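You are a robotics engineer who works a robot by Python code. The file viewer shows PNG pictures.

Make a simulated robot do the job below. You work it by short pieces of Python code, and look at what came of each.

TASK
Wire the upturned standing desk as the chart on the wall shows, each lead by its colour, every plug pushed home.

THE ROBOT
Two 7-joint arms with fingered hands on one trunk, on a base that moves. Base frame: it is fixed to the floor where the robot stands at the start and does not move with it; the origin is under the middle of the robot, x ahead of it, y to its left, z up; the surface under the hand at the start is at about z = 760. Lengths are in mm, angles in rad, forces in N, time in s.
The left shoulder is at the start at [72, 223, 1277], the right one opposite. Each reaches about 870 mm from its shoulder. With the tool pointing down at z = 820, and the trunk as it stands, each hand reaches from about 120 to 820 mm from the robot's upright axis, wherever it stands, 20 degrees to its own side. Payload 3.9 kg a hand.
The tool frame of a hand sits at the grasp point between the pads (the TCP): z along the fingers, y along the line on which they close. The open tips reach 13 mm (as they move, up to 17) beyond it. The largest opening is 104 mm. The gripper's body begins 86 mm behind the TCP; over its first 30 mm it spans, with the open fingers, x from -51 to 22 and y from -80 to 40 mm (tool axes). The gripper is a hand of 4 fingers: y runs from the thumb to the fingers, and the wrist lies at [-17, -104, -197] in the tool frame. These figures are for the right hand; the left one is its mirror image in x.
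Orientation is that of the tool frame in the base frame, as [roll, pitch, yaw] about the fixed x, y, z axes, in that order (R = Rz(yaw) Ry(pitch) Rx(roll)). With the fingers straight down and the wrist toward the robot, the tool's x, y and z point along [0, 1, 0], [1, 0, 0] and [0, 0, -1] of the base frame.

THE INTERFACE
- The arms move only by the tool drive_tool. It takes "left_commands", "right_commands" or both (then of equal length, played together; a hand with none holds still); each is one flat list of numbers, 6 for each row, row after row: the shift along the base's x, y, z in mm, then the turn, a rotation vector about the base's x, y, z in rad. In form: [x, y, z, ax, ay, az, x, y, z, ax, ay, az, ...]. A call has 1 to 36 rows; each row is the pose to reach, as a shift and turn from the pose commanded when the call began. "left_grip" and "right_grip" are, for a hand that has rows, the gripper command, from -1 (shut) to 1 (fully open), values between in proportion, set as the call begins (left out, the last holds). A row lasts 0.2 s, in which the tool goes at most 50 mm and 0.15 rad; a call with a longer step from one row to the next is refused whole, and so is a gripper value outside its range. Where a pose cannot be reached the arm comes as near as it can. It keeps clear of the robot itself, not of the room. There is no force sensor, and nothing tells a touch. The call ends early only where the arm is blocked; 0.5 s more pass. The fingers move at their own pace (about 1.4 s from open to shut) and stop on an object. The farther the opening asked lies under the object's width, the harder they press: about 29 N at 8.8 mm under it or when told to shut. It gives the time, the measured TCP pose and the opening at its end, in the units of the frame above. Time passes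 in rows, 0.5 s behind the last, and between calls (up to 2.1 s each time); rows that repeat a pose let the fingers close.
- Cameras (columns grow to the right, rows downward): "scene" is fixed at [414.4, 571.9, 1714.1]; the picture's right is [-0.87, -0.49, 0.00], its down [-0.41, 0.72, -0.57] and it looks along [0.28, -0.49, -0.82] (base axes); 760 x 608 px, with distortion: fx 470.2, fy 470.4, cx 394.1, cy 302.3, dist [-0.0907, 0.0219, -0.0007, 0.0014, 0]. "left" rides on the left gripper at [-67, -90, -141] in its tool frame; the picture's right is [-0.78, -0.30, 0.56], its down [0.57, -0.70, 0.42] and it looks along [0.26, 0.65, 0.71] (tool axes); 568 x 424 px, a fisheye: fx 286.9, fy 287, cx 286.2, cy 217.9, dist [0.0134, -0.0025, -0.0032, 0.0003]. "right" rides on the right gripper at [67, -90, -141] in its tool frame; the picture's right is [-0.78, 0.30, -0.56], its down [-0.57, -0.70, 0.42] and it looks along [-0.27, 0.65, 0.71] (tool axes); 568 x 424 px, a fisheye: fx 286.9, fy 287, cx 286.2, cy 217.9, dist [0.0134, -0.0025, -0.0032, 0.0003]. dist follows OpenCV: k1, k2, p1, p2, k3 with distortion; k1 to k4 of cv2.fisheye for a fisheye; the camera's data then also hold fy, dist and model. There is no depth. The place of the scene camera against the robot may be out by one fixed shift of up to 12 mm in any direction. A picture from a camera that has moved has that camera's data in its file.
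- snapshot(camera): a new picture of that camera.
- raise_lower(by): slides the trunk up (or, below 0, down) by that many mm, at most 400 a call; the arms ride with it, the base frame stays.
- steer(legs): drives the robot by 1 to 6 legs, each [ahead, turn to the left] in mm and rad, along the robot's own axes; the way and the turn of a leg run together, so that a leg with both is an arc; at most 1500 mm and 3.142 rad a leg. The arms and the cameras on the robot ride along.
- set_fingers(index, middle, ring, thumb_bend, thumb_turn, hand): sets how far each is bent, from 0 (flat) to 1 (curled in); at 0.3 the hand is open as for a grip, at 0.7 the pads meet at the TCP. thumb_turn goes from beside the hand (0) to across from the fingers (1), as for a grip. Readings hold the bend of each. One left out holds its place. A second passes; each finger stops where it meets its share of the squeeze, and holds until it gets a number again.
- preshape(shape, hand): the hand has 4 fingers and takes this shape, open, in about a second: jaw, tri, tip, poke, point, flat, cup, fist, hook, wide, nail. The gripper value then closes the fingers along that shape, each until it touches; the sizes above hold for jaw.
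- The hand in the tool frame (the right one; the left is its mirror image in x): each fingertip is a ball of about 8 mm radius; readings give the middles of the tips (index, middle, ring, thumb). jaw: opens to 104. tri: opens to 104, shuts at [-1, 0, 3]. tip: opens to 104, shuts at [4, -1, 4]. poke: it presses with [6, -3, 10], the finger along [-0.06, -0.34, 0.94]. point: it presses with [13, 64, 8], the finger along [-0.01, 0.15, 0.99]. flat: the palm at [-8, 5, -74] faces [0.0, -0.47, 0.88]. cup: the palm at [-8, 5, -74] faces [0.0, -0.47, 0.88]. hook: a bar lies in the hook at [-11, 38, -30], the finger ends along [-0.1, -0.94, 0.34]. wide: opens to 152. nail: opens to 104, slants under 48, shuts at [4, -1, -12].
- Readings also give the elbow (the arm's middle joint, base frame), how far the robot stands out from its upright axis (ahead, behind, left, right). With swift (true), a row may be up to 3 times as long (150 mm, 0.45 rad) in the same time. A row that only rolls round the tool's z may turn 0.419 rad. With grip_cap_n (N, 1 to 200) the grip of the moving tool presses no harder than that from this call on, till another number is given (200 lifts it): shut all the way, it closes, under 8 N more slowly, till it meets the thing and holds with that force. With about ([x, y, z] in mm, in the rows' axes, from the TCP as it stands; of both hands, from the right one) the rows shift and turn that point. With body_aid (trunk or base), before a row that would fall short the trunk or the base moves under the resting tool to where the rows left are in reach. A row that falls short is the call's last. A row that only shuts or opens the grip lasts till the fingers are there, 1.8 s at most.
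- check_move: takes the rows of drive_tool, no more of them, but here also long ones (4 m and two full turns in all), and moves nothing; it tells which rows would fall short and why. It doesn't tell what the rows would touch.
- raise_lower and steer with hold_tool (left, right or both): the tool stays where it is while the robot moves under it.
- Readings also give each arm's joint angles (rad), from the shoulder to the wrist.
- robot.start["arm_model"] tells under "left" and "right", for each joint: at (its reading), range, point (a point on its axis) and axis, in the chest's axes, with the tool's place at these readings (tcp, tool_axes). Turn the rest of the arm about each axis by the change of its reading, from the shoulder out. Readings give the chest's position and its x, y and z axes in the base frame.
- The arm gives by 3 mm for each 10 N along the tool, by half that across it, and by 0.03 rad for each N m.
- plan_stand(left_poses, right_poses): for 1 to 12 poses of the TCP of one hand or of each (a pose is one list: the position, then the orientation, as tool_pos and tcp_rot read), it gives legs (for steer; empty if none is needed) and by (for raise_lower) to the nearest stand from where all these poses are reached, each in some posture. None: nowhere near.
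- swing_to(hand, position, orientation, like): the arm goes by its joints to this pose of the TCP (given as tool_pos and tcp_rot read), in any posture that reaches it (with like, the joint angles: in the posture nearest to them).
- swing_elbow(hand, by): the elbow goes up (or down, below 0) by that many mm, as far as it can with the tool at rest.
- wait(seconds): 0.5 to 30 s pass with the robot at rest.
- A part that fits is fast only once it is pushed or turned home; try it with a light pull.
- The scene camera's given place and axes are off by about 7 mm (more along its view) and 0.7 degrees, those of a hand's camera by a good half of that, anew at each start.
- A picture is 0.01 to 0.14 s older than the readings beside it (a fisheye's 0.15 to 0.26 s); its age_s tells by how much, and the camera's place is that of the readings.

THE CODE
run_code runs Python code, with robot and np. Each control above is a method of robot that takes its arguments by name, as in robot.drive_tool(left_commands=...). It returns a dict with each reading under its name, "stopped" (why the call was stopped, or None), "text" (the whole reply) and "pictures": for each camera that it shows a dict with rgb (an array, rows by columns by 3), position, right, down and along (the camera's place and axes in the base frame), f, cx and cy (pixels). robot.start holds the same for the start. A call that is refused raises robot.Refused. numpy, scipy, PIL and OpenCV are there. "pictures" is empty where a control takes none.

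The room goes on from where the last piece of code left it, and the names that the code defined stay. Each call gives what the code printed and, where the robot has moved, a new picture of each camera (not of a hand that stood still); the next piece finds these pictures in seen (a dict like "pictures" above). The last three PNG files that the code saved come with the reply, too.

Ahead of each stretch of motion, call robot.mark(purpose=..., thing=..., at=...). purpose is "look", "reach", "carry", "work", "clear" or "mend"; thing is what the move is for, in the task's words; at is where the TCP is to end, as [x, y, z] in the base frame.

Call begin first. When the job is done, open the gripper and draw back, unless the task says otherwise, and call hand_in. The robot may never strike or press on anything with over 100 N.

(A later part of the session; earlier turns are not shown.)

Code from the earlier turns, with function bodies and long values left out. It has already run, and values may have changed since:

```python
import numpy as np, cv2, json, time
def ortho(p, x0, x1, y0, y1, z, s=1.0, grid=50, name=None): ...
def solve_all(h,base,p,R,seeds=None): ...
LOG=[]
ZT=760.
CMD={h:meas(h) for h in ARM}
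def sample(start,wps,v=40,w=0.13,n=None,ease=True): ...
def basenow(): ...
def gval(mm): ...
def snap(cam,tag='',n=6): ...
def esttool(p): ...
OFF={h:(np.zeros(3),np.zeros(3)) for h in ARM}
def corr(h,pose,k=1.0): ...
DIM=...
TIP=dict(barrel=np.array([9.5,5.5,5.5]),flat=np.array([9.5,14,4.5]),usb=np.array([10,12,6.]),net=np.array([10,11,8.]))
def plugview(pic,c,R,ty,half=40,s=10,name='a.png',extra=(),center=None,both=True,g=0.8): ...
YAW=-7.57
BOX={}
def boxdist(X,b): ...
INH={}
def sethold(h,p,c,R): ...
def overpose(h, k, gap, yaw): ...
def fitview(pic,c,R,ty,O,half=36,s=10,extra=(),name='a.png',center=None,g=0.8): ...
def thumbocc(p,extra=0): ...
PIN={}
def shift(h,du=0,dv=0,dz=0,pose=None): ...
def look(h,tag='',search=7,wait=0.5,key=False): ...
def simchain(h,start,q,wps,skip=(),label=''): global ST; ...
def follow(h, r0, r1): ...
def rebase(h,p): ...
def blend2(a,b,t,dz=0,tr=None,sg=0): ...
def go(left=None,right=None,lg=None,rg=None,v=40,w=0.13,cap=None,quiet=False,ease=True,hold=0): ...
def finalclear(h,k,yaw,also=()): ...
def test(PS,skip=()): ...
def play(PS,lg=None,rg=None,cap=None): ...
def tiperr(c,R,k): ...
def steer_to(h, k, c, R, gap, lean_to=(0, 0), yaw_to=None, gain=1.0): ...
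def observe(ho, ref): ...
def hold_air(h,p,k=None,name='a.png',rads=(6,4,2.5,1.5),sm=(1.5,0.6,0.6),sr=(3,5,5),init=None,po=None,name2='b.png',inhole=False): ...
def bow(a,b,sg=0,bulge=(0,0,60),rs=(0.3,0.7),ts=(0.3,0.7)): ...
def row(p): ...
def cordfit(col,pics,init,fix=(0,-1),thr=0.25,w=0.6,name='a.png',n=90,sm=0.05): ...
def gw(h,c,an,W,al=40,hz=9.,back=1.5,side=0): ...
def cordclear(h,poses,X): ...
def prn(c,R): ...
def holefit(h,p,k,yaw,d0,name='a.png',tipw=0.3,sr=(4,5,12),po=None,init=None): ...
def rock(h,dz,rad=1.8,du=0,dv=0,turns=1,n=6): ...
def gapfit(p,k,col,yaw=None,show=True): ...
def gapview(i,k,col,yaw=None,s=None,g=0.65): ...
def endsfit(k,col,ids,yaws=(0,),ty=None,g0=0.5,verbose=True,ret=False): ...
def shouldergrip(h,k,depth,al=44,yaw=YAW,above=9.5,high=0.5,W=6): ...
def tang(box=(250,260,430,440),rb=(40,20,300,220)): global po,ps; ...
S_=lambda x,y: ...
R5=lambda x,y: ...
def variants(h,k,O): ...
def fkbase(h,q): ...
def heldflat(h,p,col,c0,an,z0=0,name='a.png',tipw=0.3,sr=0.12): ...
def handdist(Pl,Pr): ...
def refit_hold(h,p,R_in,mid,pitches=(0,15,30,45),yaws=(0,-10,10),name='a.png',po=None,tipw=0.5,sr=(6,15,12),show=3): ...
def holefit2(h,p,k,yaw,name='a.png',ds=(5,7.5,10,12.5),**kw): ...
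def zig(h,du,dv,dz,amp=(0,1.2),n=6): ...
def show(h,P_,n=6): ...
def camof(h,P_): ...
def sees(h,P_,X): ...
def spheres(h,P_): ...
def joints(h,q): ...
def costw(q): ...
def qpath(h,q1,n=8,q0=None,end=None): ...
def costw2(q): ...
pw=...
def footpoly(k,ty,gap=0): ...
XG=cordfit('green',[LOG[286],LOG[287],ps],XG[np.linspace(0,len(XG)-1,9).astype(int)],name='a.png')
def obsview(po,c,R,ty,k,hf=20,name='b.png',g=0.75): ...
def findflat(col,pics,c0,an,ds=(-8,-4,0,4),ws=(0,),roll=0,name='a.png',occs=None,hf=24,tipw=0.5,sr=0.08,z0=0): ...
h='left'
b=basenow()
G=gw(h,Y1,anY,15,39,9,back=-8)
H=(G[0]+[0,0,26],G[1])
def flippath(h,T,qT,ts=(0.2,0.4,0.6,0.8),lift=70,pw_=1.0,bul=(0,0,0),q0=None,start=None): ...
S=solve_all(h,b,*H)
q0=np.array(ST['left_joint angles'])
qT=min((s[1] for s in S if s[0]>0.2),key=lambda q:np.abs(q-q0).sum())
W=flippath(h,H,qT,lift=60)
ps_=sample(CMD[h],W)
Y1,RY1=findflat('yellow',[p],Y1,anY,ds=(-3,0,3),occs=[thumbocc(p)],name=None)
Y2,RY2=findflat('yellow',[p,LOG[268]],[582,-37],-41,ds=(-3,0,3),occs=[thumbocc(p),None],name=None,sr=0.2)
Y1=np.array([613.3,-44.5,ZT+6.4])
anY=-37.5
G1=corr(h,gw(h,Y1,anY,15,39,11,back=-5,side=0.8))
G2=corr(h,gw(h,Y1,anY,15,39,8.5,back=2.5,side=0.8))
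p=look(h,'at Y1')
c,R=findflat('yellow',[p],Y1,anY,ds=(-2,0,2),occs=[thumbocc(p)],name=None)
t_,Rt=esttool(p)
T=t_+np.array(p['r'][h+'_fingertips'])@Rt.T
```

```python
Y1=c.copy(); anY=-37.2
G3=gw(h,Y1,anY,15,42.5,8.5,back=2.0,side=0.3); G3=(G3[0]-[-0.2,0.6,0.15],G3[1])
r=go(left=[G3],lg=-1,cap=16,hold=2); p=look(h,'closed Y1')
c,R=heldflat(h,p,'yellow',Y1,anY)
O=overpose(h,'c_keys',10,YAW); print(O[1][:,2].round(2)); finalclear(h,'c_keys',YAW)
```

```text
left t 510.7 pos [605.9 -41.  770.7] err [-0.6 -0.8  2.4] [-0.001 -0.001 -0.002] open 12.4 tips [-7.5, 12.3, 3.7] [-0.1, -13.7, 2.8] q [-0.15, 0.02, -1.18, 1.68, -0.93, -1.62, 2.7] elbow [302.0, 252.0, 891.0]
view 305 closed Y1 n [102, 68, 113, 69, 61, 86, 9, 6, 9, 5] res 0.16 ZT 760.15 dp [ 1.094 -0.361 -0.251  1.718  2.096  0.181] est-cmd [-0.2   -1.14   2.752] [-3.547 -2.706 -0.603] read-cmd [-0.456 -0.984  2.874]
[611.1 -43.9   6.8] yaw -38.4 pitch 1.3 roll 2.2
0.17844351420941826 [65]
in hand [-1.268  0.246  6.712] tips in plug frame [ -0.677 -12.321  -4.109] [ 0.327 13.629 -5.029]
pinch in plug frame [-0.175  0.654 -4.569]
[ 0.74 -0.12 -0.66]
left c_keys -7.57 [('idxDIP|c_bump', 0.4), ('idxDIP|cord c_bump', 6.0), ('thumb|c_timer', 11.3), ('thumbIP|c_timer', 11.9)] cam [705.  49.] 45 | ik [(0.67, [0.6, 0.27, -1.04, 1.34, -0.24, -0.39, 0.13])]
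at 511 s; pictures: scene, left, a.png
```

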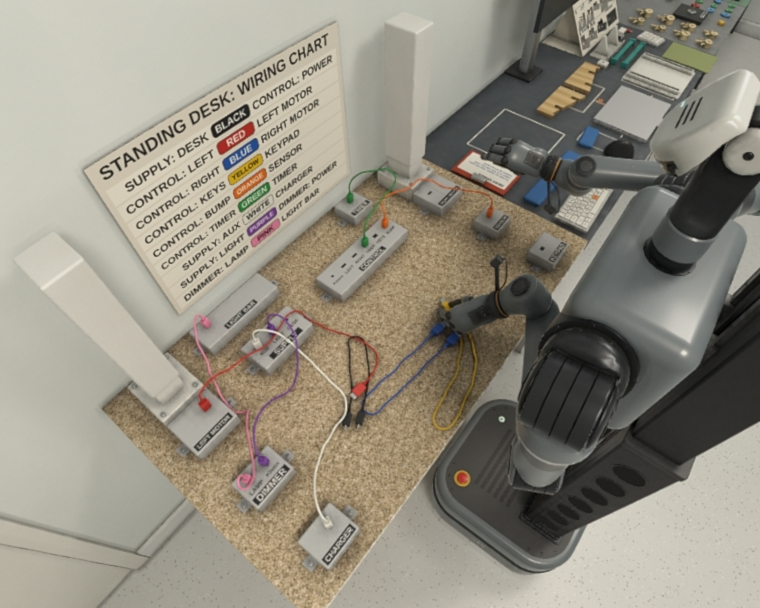

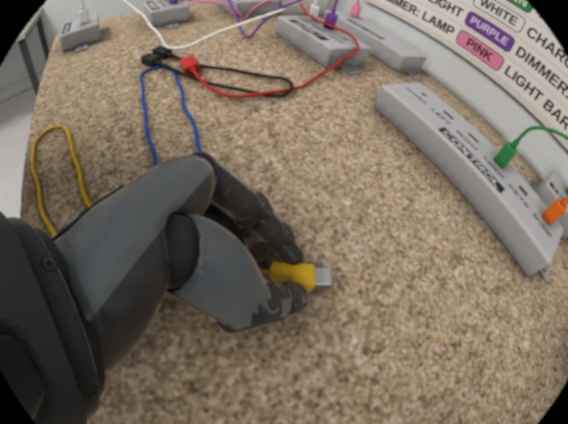

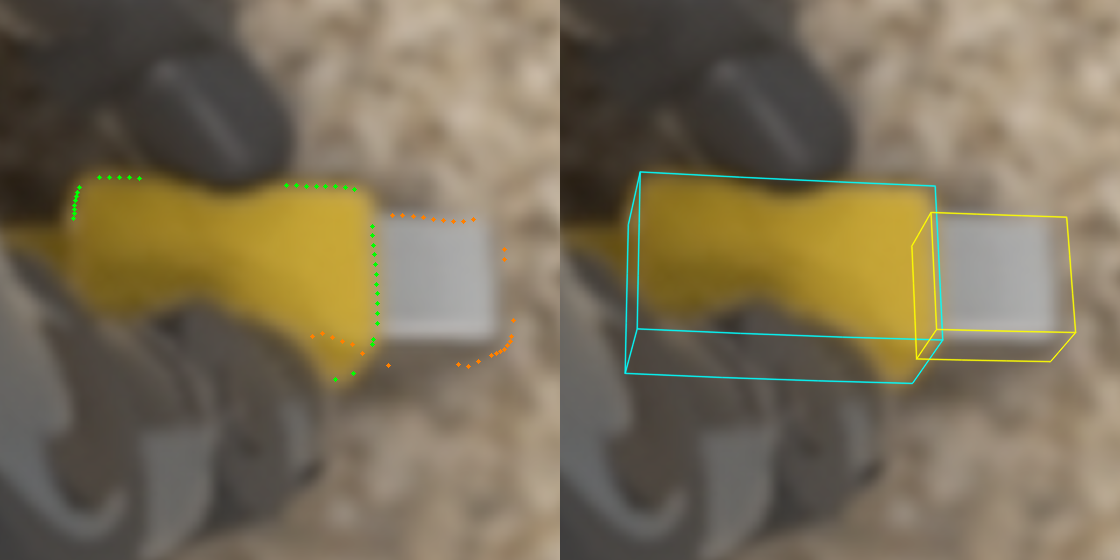

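```python
k='c_keys'; b=basenow()
O=overpose(h,k,10,YAW); Pre=shift(h,-25,0,2,O)
a0=CMD[h]; q0=np.array(ST['left_joint angles'])
S=solve_all(h,b,*Pre); qT=min((s[1] for s in S if s[0]>0.3),key=lambda q:np.abs(q-q0).sum()); print(qT.round(2))
Lf=(a0[0]+[10,-8,45],a0[1])
W=[Lf]+flippath(h,Pre,qT,lift=45,start=Lf,pw_=1.3)
ps_=sample(a0,W); ok=test({h:ps_}); cordclear(h,ps_+[O,shift(h,0,0,-22,O)],XG)
def plugtrace(h,ps_,ty,step=2):
    for x in ps_[::step]:
        cc=x[0]+x[1]@INH[h][0]; RR=x[1]@INH[h][1]; tip=cc+RR[:,0]*(DIM[ty][0]/2+TIP[ty][0])
        print((tip-[0,0,ZT]).round(),'axis',RR[:,0].round(2),'d',RR[:,2].round(2),'box %.0f'%min(boxdist(tip,bx) for bx in BOX.values()))
plugtrace(h,ps_,'usb')
```

```text
[ 0.59  0.34 -1.07  1.5  -0.23 -0.49  0.14]
left
 clear: [('ringPIP', (21.9, 'desk', 0)), ('idxDIP', (30.0, 'plug c_bump', 24)), ('midPIP', (32.5, 'desk', 0)), ('thumbIP', (39.3, 'control', 24)), ('idxPIP', (43.5, 'desk', 0))]
 ik: maxerr 0.0 0.000 minmargin 0.32 qend [ 0.708  0.422 -1.212  1.493 -0.312 -0.487  0.41 ] elbow [553. 314. 985.]
  25 rows; every row is in reach
 cord clearance [('ringPIP', (8, 26)), ('thumb', (9, 25)), ('midPIP', (17, 25)), ('thumbIP', (19, 26)), ('idxPIP', (34, 25))]
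[637. -63.  27.] axis [ 0.78 -0.62  0.02] d [ 0.04  0.02 -1.  ] box 27
[647. -75.  58.] axis [ 0.66 -0.75 -0.05] d [ 0.04  0.1  -0.99] box 58
[653. -82.  69.] axis [ 0.47 -0.87 -0.14] d [ 0.07  0.19 -0.98] box 69
[661. -89.  77.] axis [ 0.27 -0.93 -0.24] d [ 0.13  0.28 -0.95] box 77
[672. -95.  82.] axis [ 0.08 -0.93 -0.35] d [ 0.23  0.36 -0.9 ] box 82
[ 684. -100.   87.] axis [-0.1  -0.88 -0.46] d [ 0.35  0.4  -0.85] box 87
[ 701. -104.   86.] axis [-0.23 -0.78 -0.58] d [ 0.5   0.42 -0.76] box 86
[ 719. -108.   85.] axis [-0.33 -0.65 -0.69] d [ 0.64  0.39 -0.67] box 85
[ 741. -112.   80.] axis [-0.35 -0.49 -0.79] d [ 0.77  0.32 -0.55] box 80
[ 766. -116.   74.] axis [-0.33 -0.33 -0.88] d [ 0.88  0.22 -0.41] box 58
[ 794. -120.   65.] axis [-0.23 -0.19 -0.95] d [ 0.96  0.1  -0.26] box 33
[ 824. -126.   54.] axis [-0.09 -0.06 -0.99] d [ 1.   -0.04 -0.09] box 18
[ 841. -130.   48.] axis [-0. -0. -1.] d [ 0.99 -0.13  0.  ] box 12
at 511 s; pictures: scene
```

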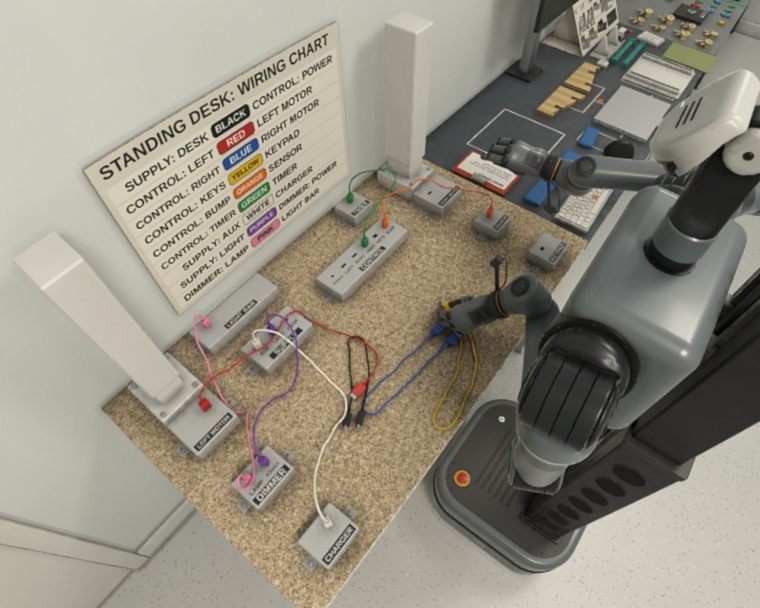

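```python
robot.mark(purpose='carry',thing='yellow plug to CONTROL: KEYS',at=Pre[0].tolist())
r=play({h:ps_}); p=look(h,'pre keys'); po=observe('right',pw)
c,R=refit_hold(h,p,PIN[h]['R'],PIN[h]['mid'],pitches=(-15,0,15),po=po,show=1)
print(tiperr(c,R,k)); fitview(po,c,R,'usb',[],22,12,name='b.png');
```

```text
left t 516.6 pos [ 837.4 -128.3  840.9] err [0.4 0.4 0.6] [-0.002  0.001  0.003] open 10.8 tips [-7.9, 12.6, 4.2] [3.5, -13.7, 1.6] q [0.83, 0.48, -1.35, 1.48, -0.38, -0.5, 0.65] elbow [576.0, 320.0, 1011.0]
view 306 pre keys n [161, 149, 161, 168, 14, 13, 5, 6] res 0.12 ZT 760.16 dp [-0.697 -0.642  0.697 -1.595  1.53   9.09 ] est-cmd [-0.702  0.404  0.188] [-2.469  3.84   2.842] read-cmd [-0.387 -0.604 -0.72 ]
0 10 turn [16.7 -2.3  7.5] pinch [-0.5 -0.1 -5.3] res 0.20 [59, 21]
0 0 turn [17.9 -1.9  7.6] pinch [-0.5 -0.2 -5.3] res 0.21 [59, 21]
15 0 turn [20.4 -1.9  7.7] pinch [-0.5 -0.2 -5. ] res 0.23 [61, 22]
15 10 turn [20.3 -1.9  7.6] pinch [-0.5 -0.2 -5. ] res 0.23 [60, 22]
-15 0 turn [18.9 -2.2  7.5] pinch [-0.5 -0.2 -5.1] res 0.24 [60, 22]
(array([-22.744,   2.713,  13.704]), array([3.175, 6.862]), np.float64(-16.658478982712648))
at 517 s; pictures: scene, left, a.png, b.png
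```

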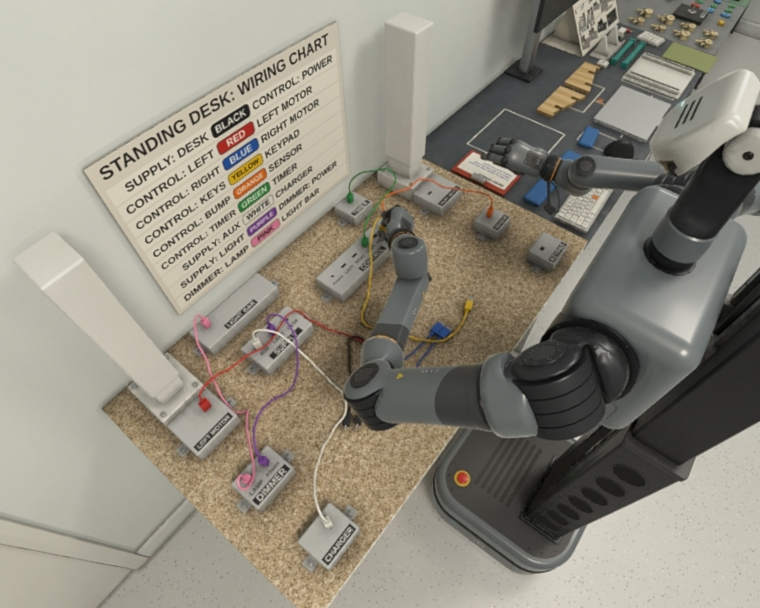

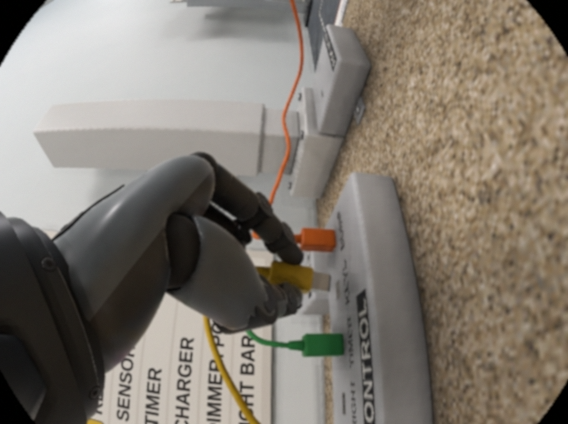

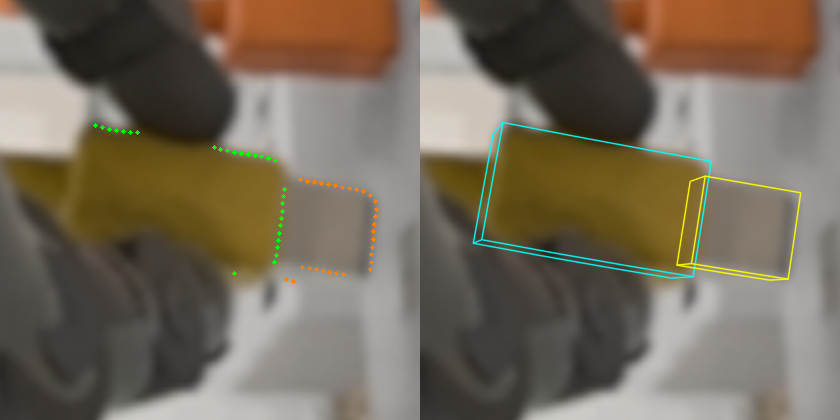

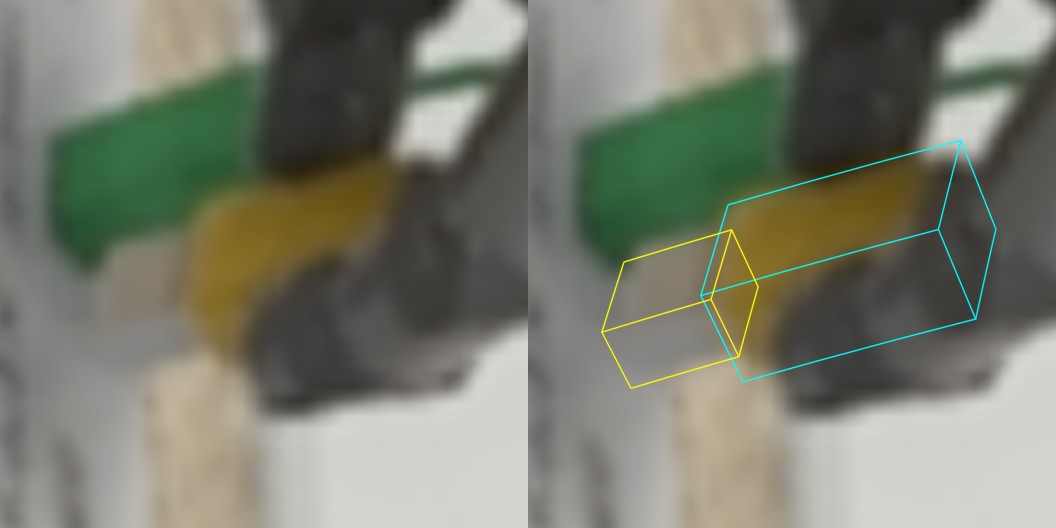

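```python
sethold(h,p,c,R); rebase(h,p)
c,R=hold_air(h,p,k,po=po,init=(c,R),name=None)
T=steer_to(h,k,c,R,3,lean_to=(0,0),yaw_to=-6)
ps_=sample(CMD[h],[T],v=9,w=0.07); cordclear(h,ps_+[shift(h,0,0,-16,T)],XG)
test({h:ps_+[shift(h,0,0,-16,T)]})
ps=snap('scene','s'); ortho(ps,400,1050,-450,450,ZT+5,s=1.3,name='a.png');
```

```text
in hand [0.341 1.655 7.028] tips in plug frame [ -0.913 -13.914  -1.128] [-0.068 13.619 -9.473]
pinch in plug frame [-0.491 -0.148 -5.301]
 own res 0.09 [58] turn in hand [-1.7 -1.8 -0.3] slip [-0.23  0.   -0.01] sd tip [0.18 0.12 0.71] sd rot [1.8 1.3 0.3]
    tip-socket: u -21.92 v 2.51 up 13.67 gap under body 26.77 lean u 4.8 v 6.1 deg yaw-desk -15.2
 two res 0.13 [61, 21] turn in hand [-4.8  1.   0. ] slip [ 0.08  0.16 -0.25] sd tip [0.1  0.15 0.28] sd rot [1.7 0.8 0.2]
    tip-socket: u -22.87 v 3.06 up 13.73 gap under body 26.83 lean u 2.3 v 7.1 deg yaw-desk -11.8
 cord clearance [('ringPIP', (5, 3)), ('midPIP', (16, 2)), ('thumb', (16, 2)), ('thumbIP', (24, 3)), ('idxPIP', (32, 2))]
left
 clear: [('idxDIP', (-0.2, 'plug c_bump', 3)), ('thumbIP', (9.6, 'control', 3)), ('idxPIP', (14.5, 'plug c_bump', 3)), ('midPIP', (23.2, 'plug c_bump', 3)), ('thumbbase', (31.0, 'control', 3))]
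 ik: maxerr 0.0 0.000 minmargin 0.74 qend [ 0.684  0.336 -1.173  1.274 -0.602 -0.385  0.783] elbow [546. 293. 974.]
  4 rows; every row is in reach
at 517 s; pictures: scene, a.png
```

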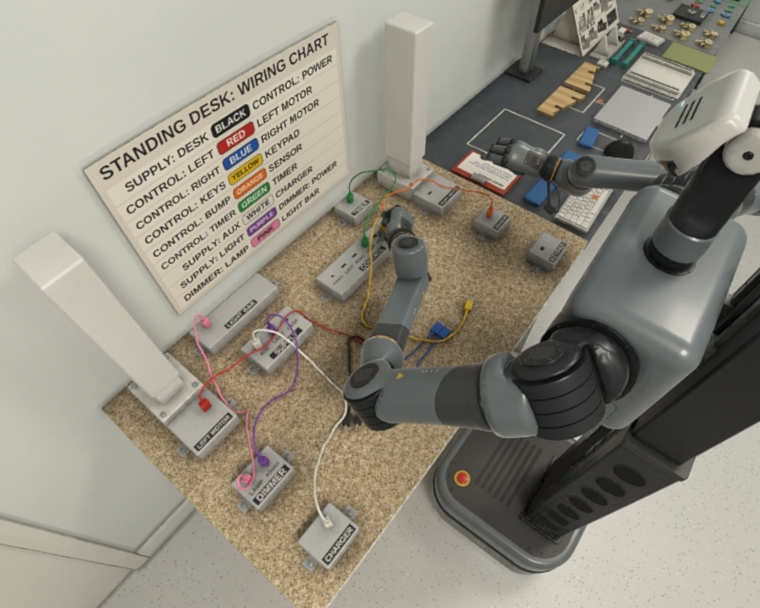

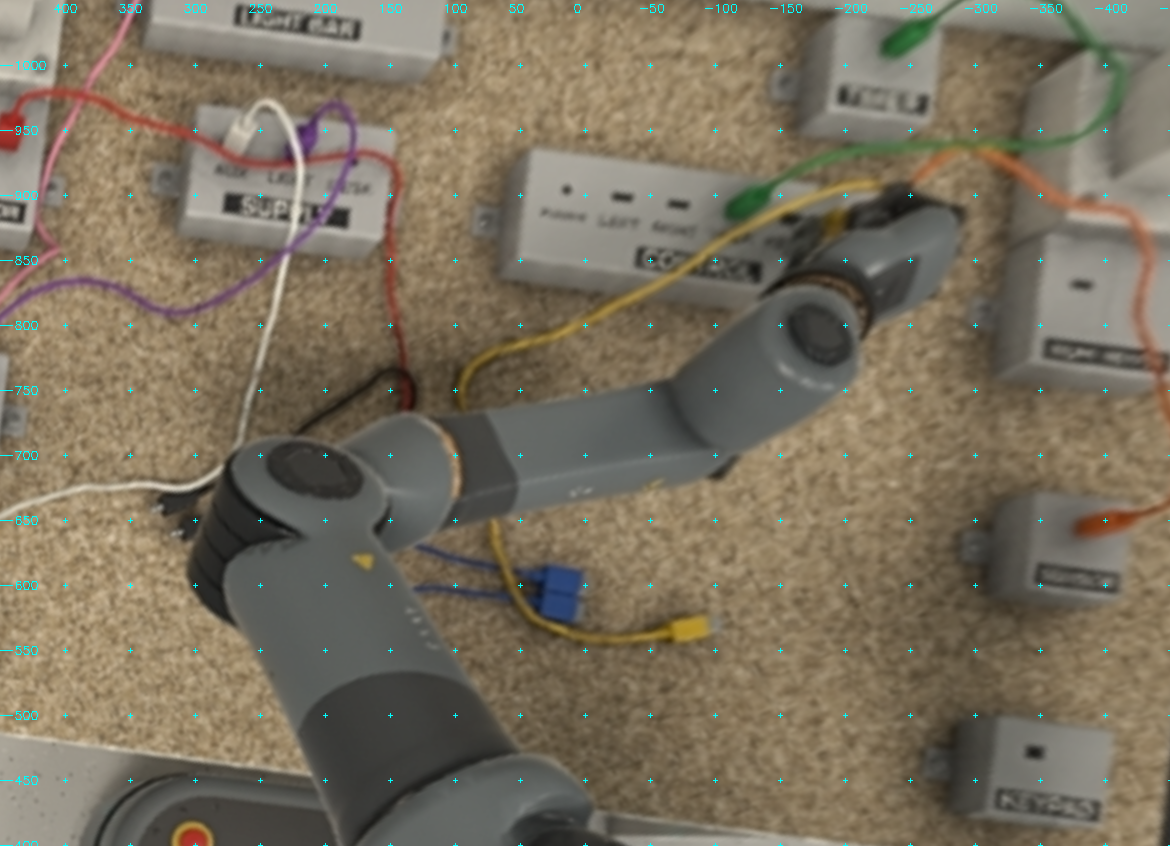

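```python
r0=p['r']; r=play({h:ps_}); p=look(h,'over keys'); po=observe('right',pw)
INH[h]=follow(h,r0,p['r']); rebase(h,p); c,R=hold_air(h,p,k,po=po)
```

```text
left t 518.2 pos [ 861.  -131.8  829.5] err [ 0.3 -0.1 -0.4] [-0.003  0.002 -0.002] open 10.8 tips [-7.9, 12.6, 4.2] [3.5, -13.7, 1.6] q [0.72, 0.38, -1.2, 1.33, -0.52, -0.42, 0.76] elbow [556.0, 298.0, 984.0]
view 309 over keys n [119, 140, 115, 138, 5, 5, 9] res 0.10 ZT 760.15 dp [ 0.881 -0.05   0.803  0.577  2.163  0.043] est-cmd [-0.627  1.148 -0.139] [-2.448  2.322 -1.403] read-cmd [-0.31   0.92  -0.953]
pinch in plug frame [-0.413  0.008 -5.552]
 own res 0.12 [58] turn in hand [-2.6 -0.7  0.2] slip [-0.03  0.12  0.08] sd tip [0.17 0.21 0.84] sd rot [1.9 1.6 0.5]
    tip-socket: u 0.30 v 0.95 up 2.73 gap under body 15.83 lean u 0.8 v 0.2 deg yaw-desk -3.6
 two res 0.13 [59, 20] turn in hand [-3.3  0.6  0.5] slip [-0.13  0.45 -0.84] sd tip [0.1  0.14 0.33] sd rot [1.6 0.8 0.3]
    tip-socket: u 0.59 v 0.82 up 2.49 gap under body 15.59 lean u -0.5 v 0.6 deg yaw-desk -2.9
at 519 s; pictures: scene, left, a.png
```

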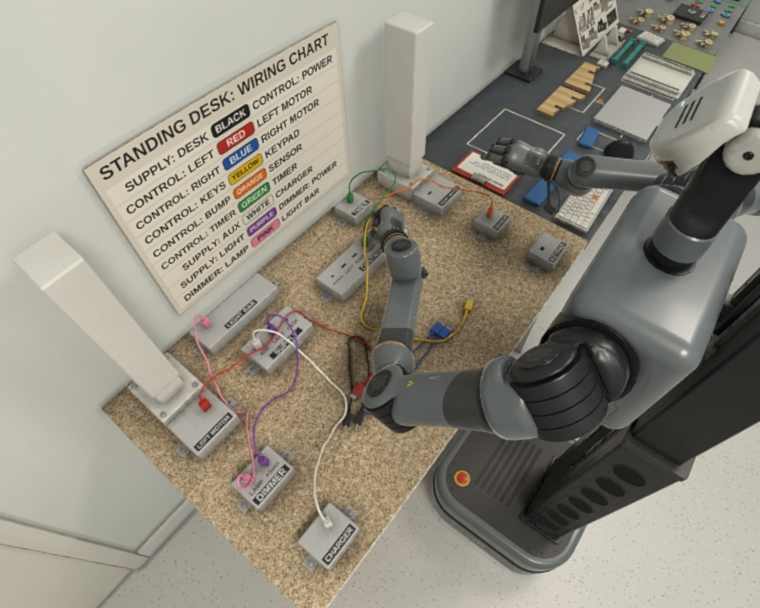

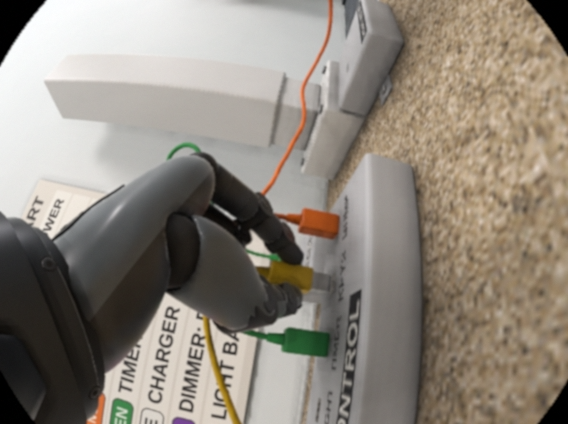

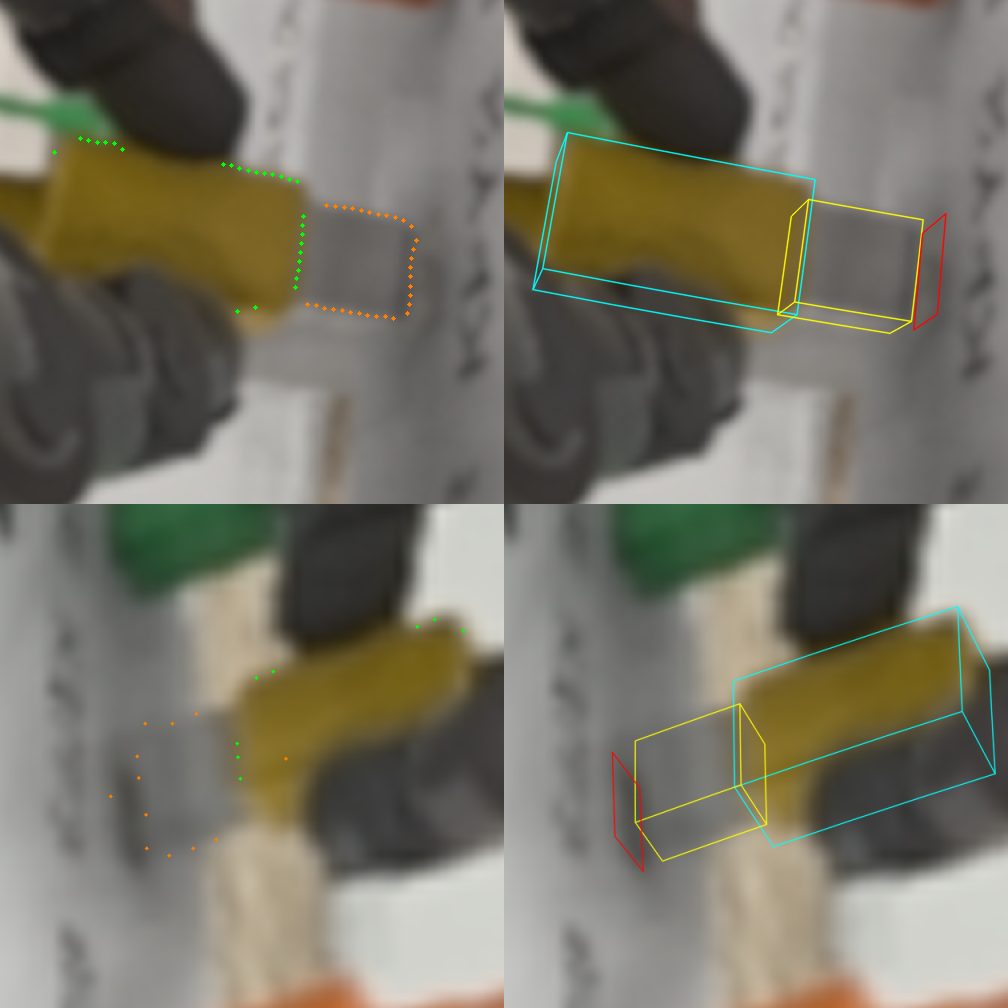

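```python
robot.mark(purpose='work',thing='yellow plug into CONTROL: KEYS',at=(CMD[h][0]-[0,0,16]).tolist())
A=shift(h,-0.5,-0.7,-1.5); B=shift(h,-0.5,-0.5,-9)
r=play({h:[A,blend2(A,B,0.5),B]})
p=look(h,'Y1 enter'); po=observe('right',pw)
c,R=holefit2(h,p,k,YAW,ds=(2.5,4,6),po=po); obsview(po,c,R,'usb',k)
```

```text
left t 519.7 pos [ 860.1 -131.5  821.6] err [-0.   0.6  0.7] [-0.004 -0.003 -0.001] open 11.4 tips [-7.9, 12.6, 4.2] [3.8, -13.1, 2.3] q [0.71, 0.36, -1.2, 1.3, -0.57, -0.4, 0.8] elbow [551.0, 296.0, 980.0]
view 311 Y1 enter n [114, 133, 104, 128, 4, 5, 8] res 0.10 ZT 760.15 dp [-0.499  0.06   0.39   0.617  1.25   0.013] est-cmd [-0.644  0.177  1.682] [-3.337  0.606 -2.38 ] read-cmd [-0.248  0.25   0.347]
  311 depth 4.06 off [ 0.3 -0.1] lean [-1.3  2.4] yaw -0.2 defl(u,v,z) [-0.3  0.2  0.3] res 0.19 [39, 13] tips [[0.4, -11.6, -5.9], [0.9, 14.4, -7.3]]
at 520 s; pictures: scene, left, a.png, b.png
```

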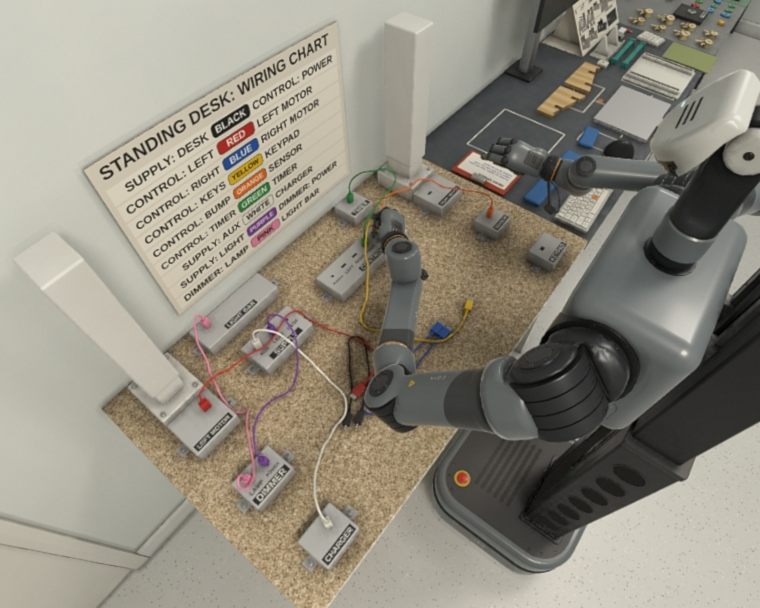

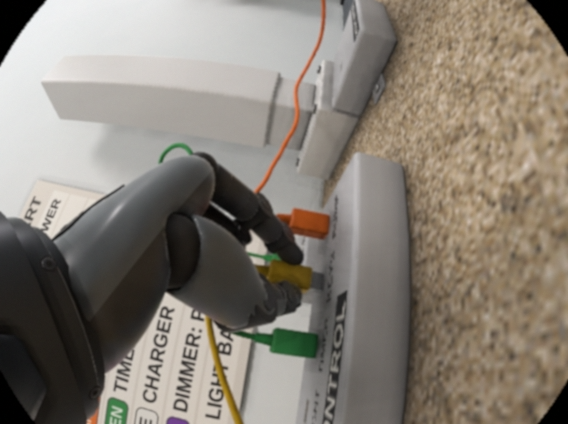

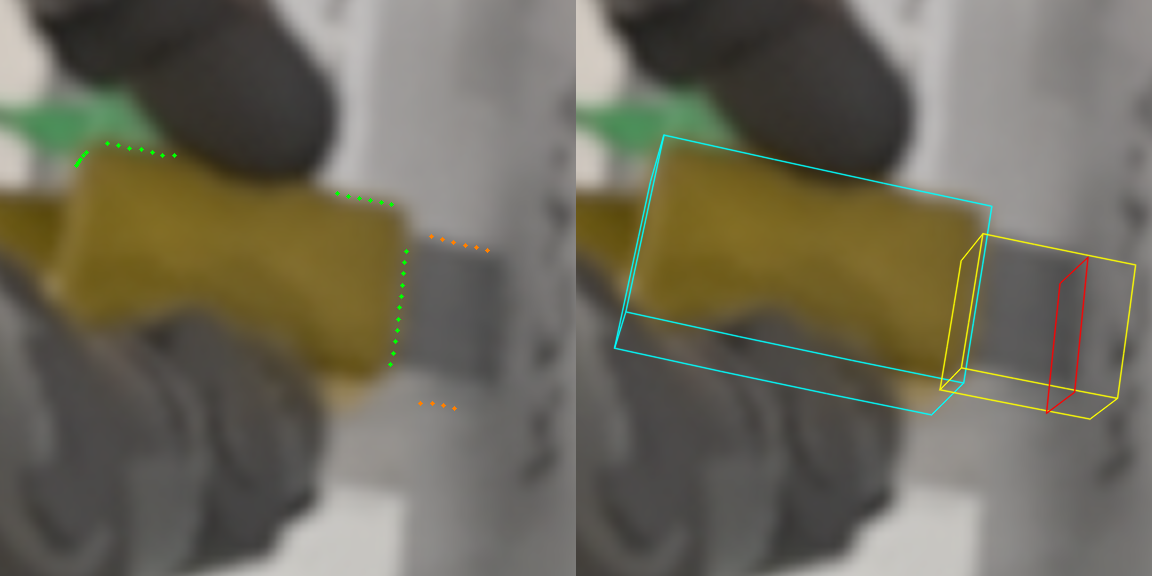

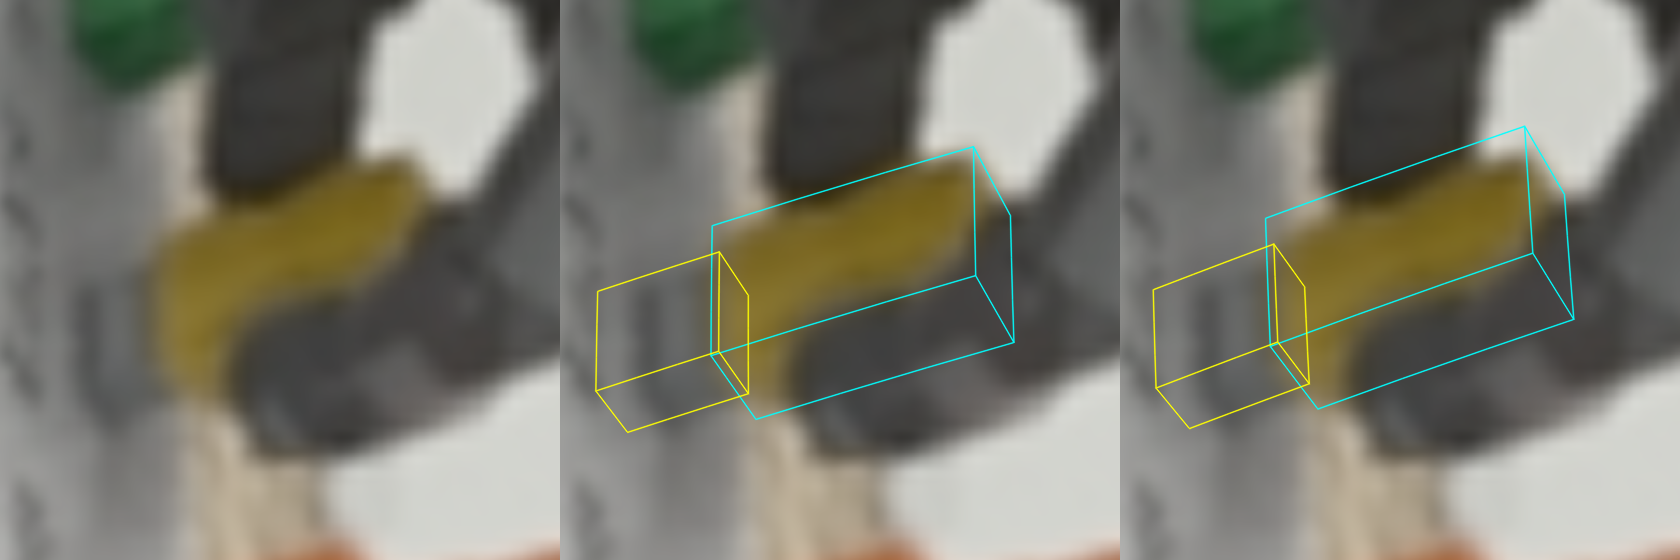

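```python
r=play({h:zig(h,0.5,3.6,9.5,amp=(0.6,0.4),n=6)},lg=-1,cap=20)
p=look(h,'Y1 push'); po=observe('right',pw)
c,R=holefit2(h,p,k,YAW,po=po); obsview(po,c,R,'usb',k)
```

```text
BAD None
left t 521.9 pos [ 858.  -131.4  818.4] err [-3.1 -2.8  7. ] [-0.01  -0.005 -0.006] open 8.1 tips [-8.0, 12.1, 3.9] [5.1, -10.5, 1.7] q [0.69, 0.35, -1.18, 1.29, -0.62, -0.38, 0.81] elbow [548.0, 298.0, 977.0]
view 313 Y1 push n [112, 132, 103, 126, 6, 5, 5, 10, 4] res 0.11 ZT 760.15 dp [ 0.519  0.529 -0.031  0.553  0.659  0.692] est-cmd [-3.088 -2.122  6.183] [-9.836 -3.712 -5.929] read-cmd [-3.118 -2.653  6.947]
  313 depth 6.85 off [0.3 0.4] lean [0.8 3.2] yaw -0.4 defl(u,v,z) [-2.7 -3.   6.9] res 0.13 [31, 12] tips [[0.9, -12.1, -6.5], [1.3, 14.1, -7.0]]
at 523 s; pictures: scene, left, a.png, b.png
```

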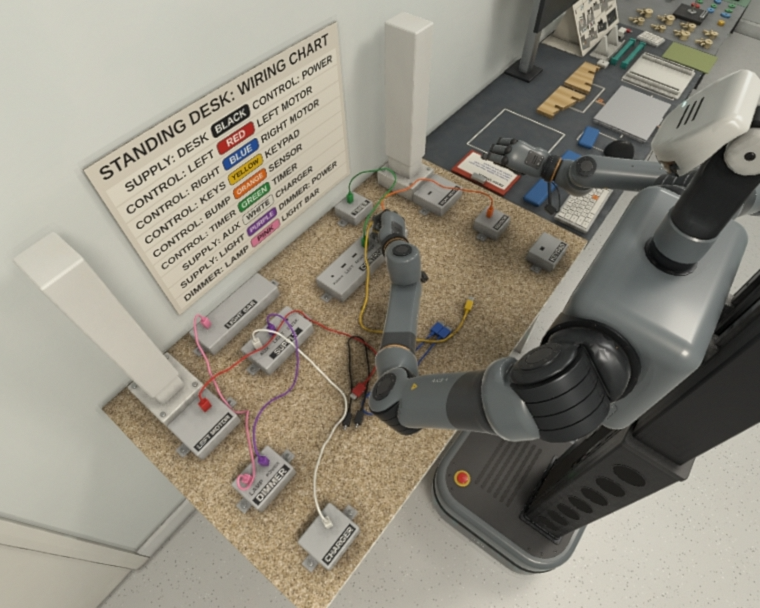

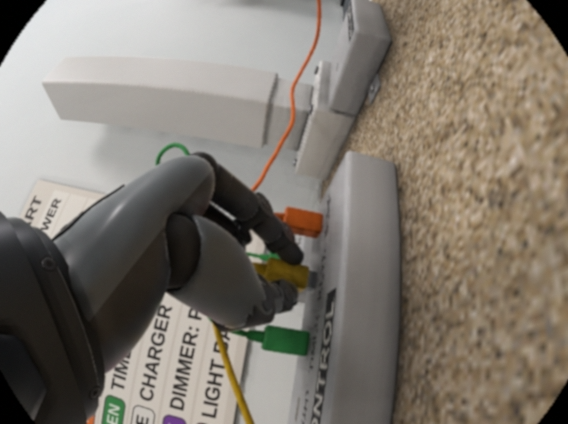

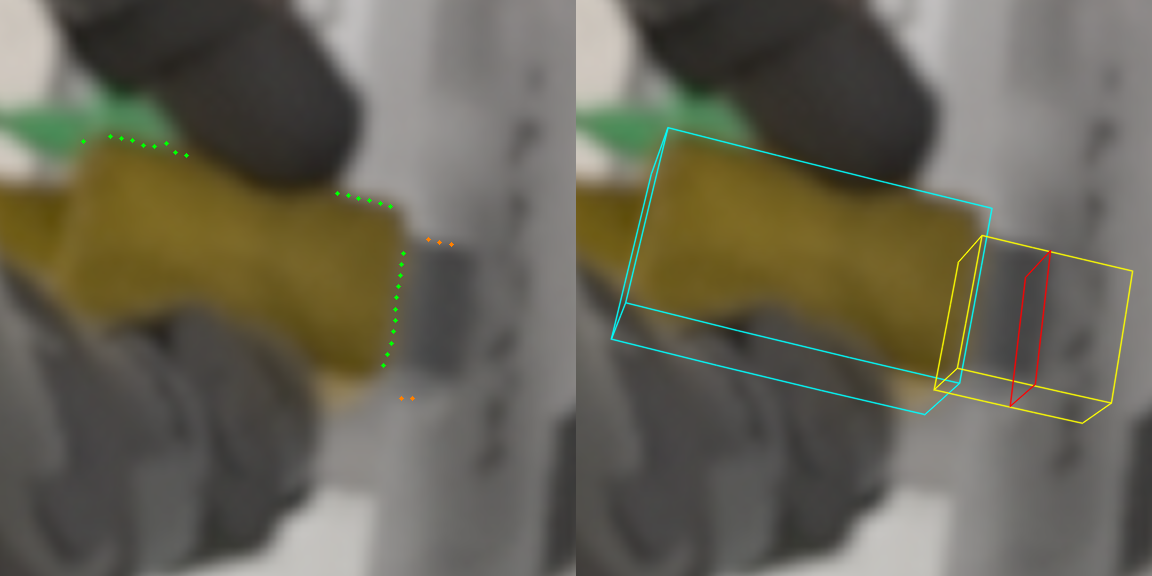

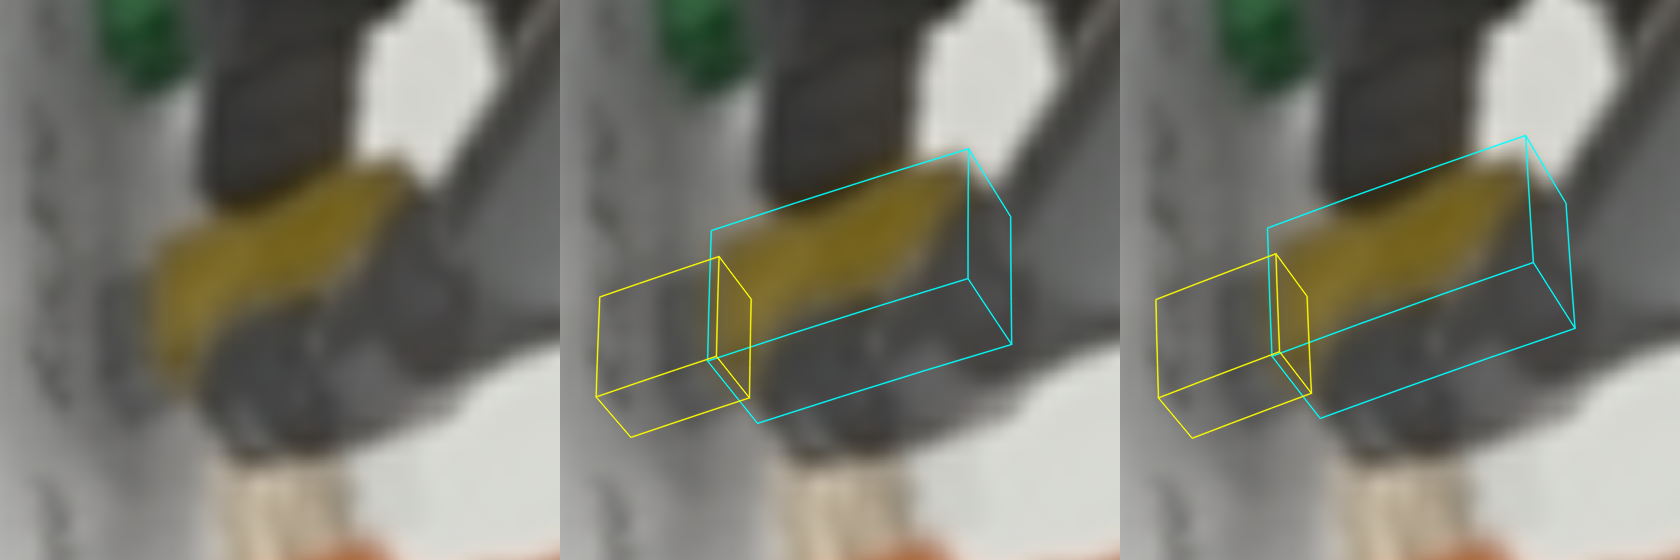

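```python
r=play({h:zig(h,0.3,2.8,2.5,amp=(0.9,0),n=6)})
p=look(h,'Y1 push2'); po=observe('right',pw)
c,R=holefit2(h,p,k,YAW,po=po); obsview(po,c,R,'usb',k)
```

```text
BAD None
left t 524.2 pos [ 858.7 -129.8  816.1] err [-3.1 -3.9  7.2] [-0.014 -0.003 -0.008] open 8.1 tips [-7.7, 13.2, 4.4] [6.3, -8.5, 0.8] q [0.68, 0.35, -1.17, 1.28, -0.64, -0.36, 0.82] elbow [547.0, 299.0, 976.0]
view 315 Y1 push2 n [113, 131, 101, 125, 5, 5, 10] res 0.10 ZT 760.15 dp [ 0.066  0.045 -0.12   0.297  1.139 -0.443] est-cmd [-3.503 -3.441  7.152] [-13.358  -2.886  -8.791] read-cmd [-3.084 -3.789  7.247]
  315 depth 7.60 off [0.7 0.2] lean [1.4 1.6] yaw -1.9 defl(u,v,z) [-2.6 -4.2  7.2] res 0.13 [36, 10] tips [[1.7, -12.2, -5.3], [-0.4, 13.7, -6.6]]
at 525 s; pictures: scene, a.png, b.png
```

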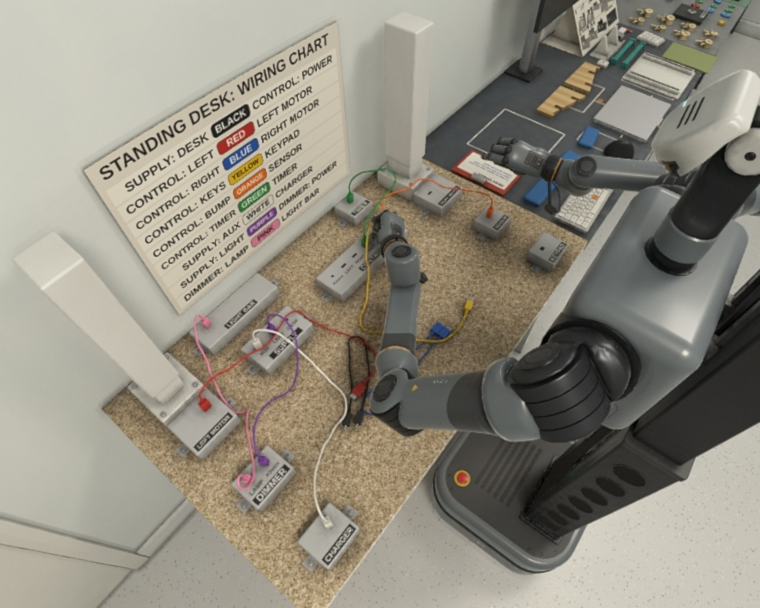

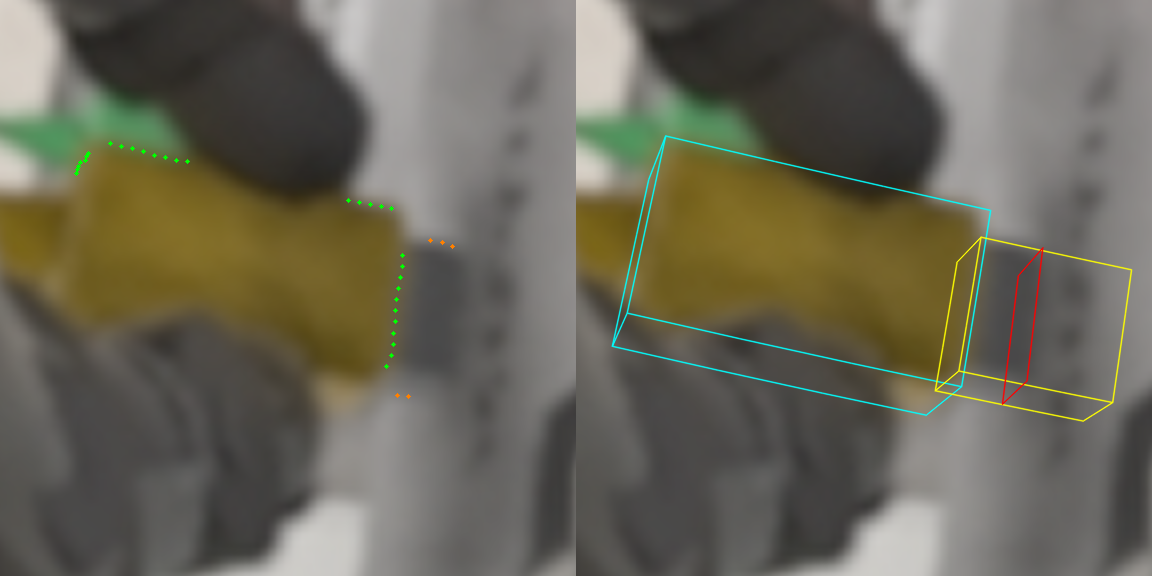

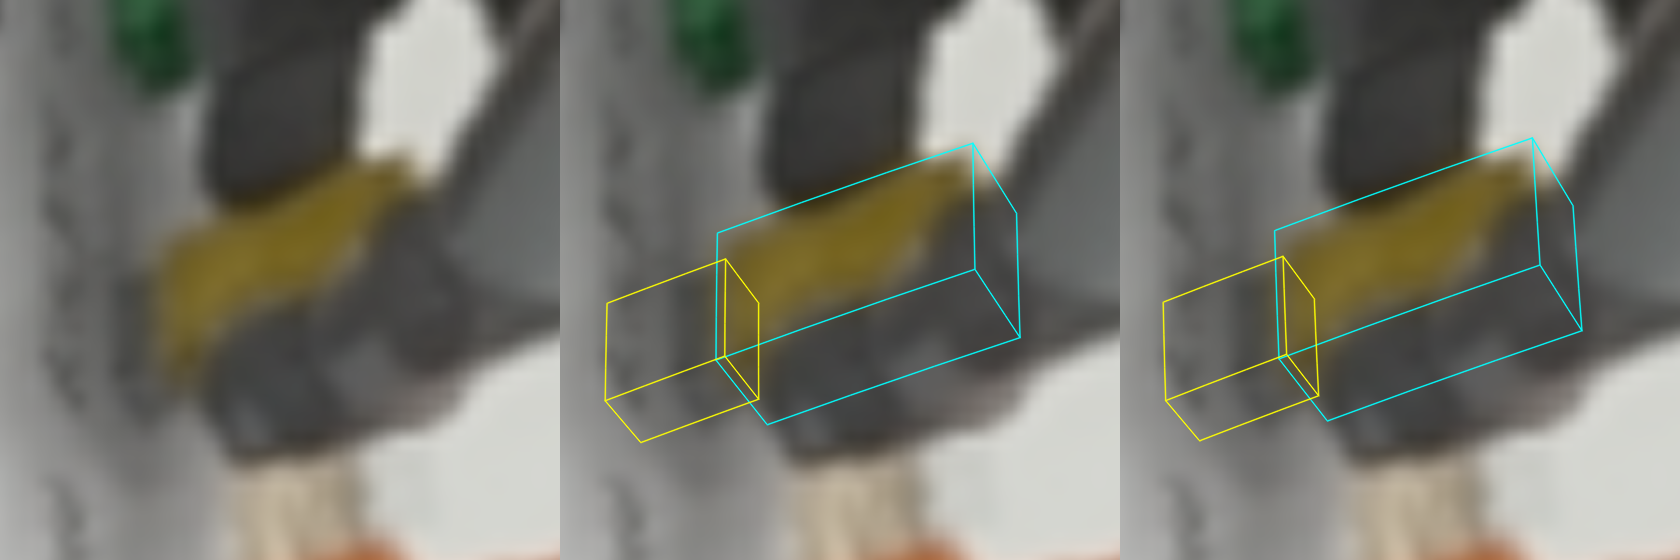

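```python
r=play({h:zig(h,1.2,1.8,3.0,amp=(0.8,-0.4),n=6)})
p=look(h,'Y1 push3'); po=observe('right',pw)
c,R=holefit2(h,p,k,YAW,po=po); obsview(po,c,R,'usb',k)
```

```text
BAD None
left t 526.2 pos [ 859.1 -128.7  815.3] err [-4.1 -4.4  9.4] [-0.014 -0.004 -0.012] open 8.1 tips [-7.9, 12.5, 5.3] [6.3, -8.5, 0.8] q [0.67, 0.35, -1.16, 1.27, -0.65, -0.35, 0.82] elbow [545.0, 296.0, 975.0]
view 317 Y1 push3 n [111, 130, 101, 123, 4, 5, 10] res 0.10 ZT 760.15 dp [-0.255  0.296 -0.066  0.635  0.972  0.932] est-cmd [-4.486 -4.415  8.552] [-14.294  -3.694 -10.549] read-cmd [-4.111 -4.315  9.347]
  317 depth 8.29 off [ 0.5 -0.2] lean [-0.2  0.4] yaw -1.7 defl(u,v,z) [-3.5 -4.8  9.3] res 0.14 [33, 8] tips [[4.0, -11.2, -5.2], [0.4, 14.3, -6.8]]
at 527 s; pictures: scene, a.png, b.png
```

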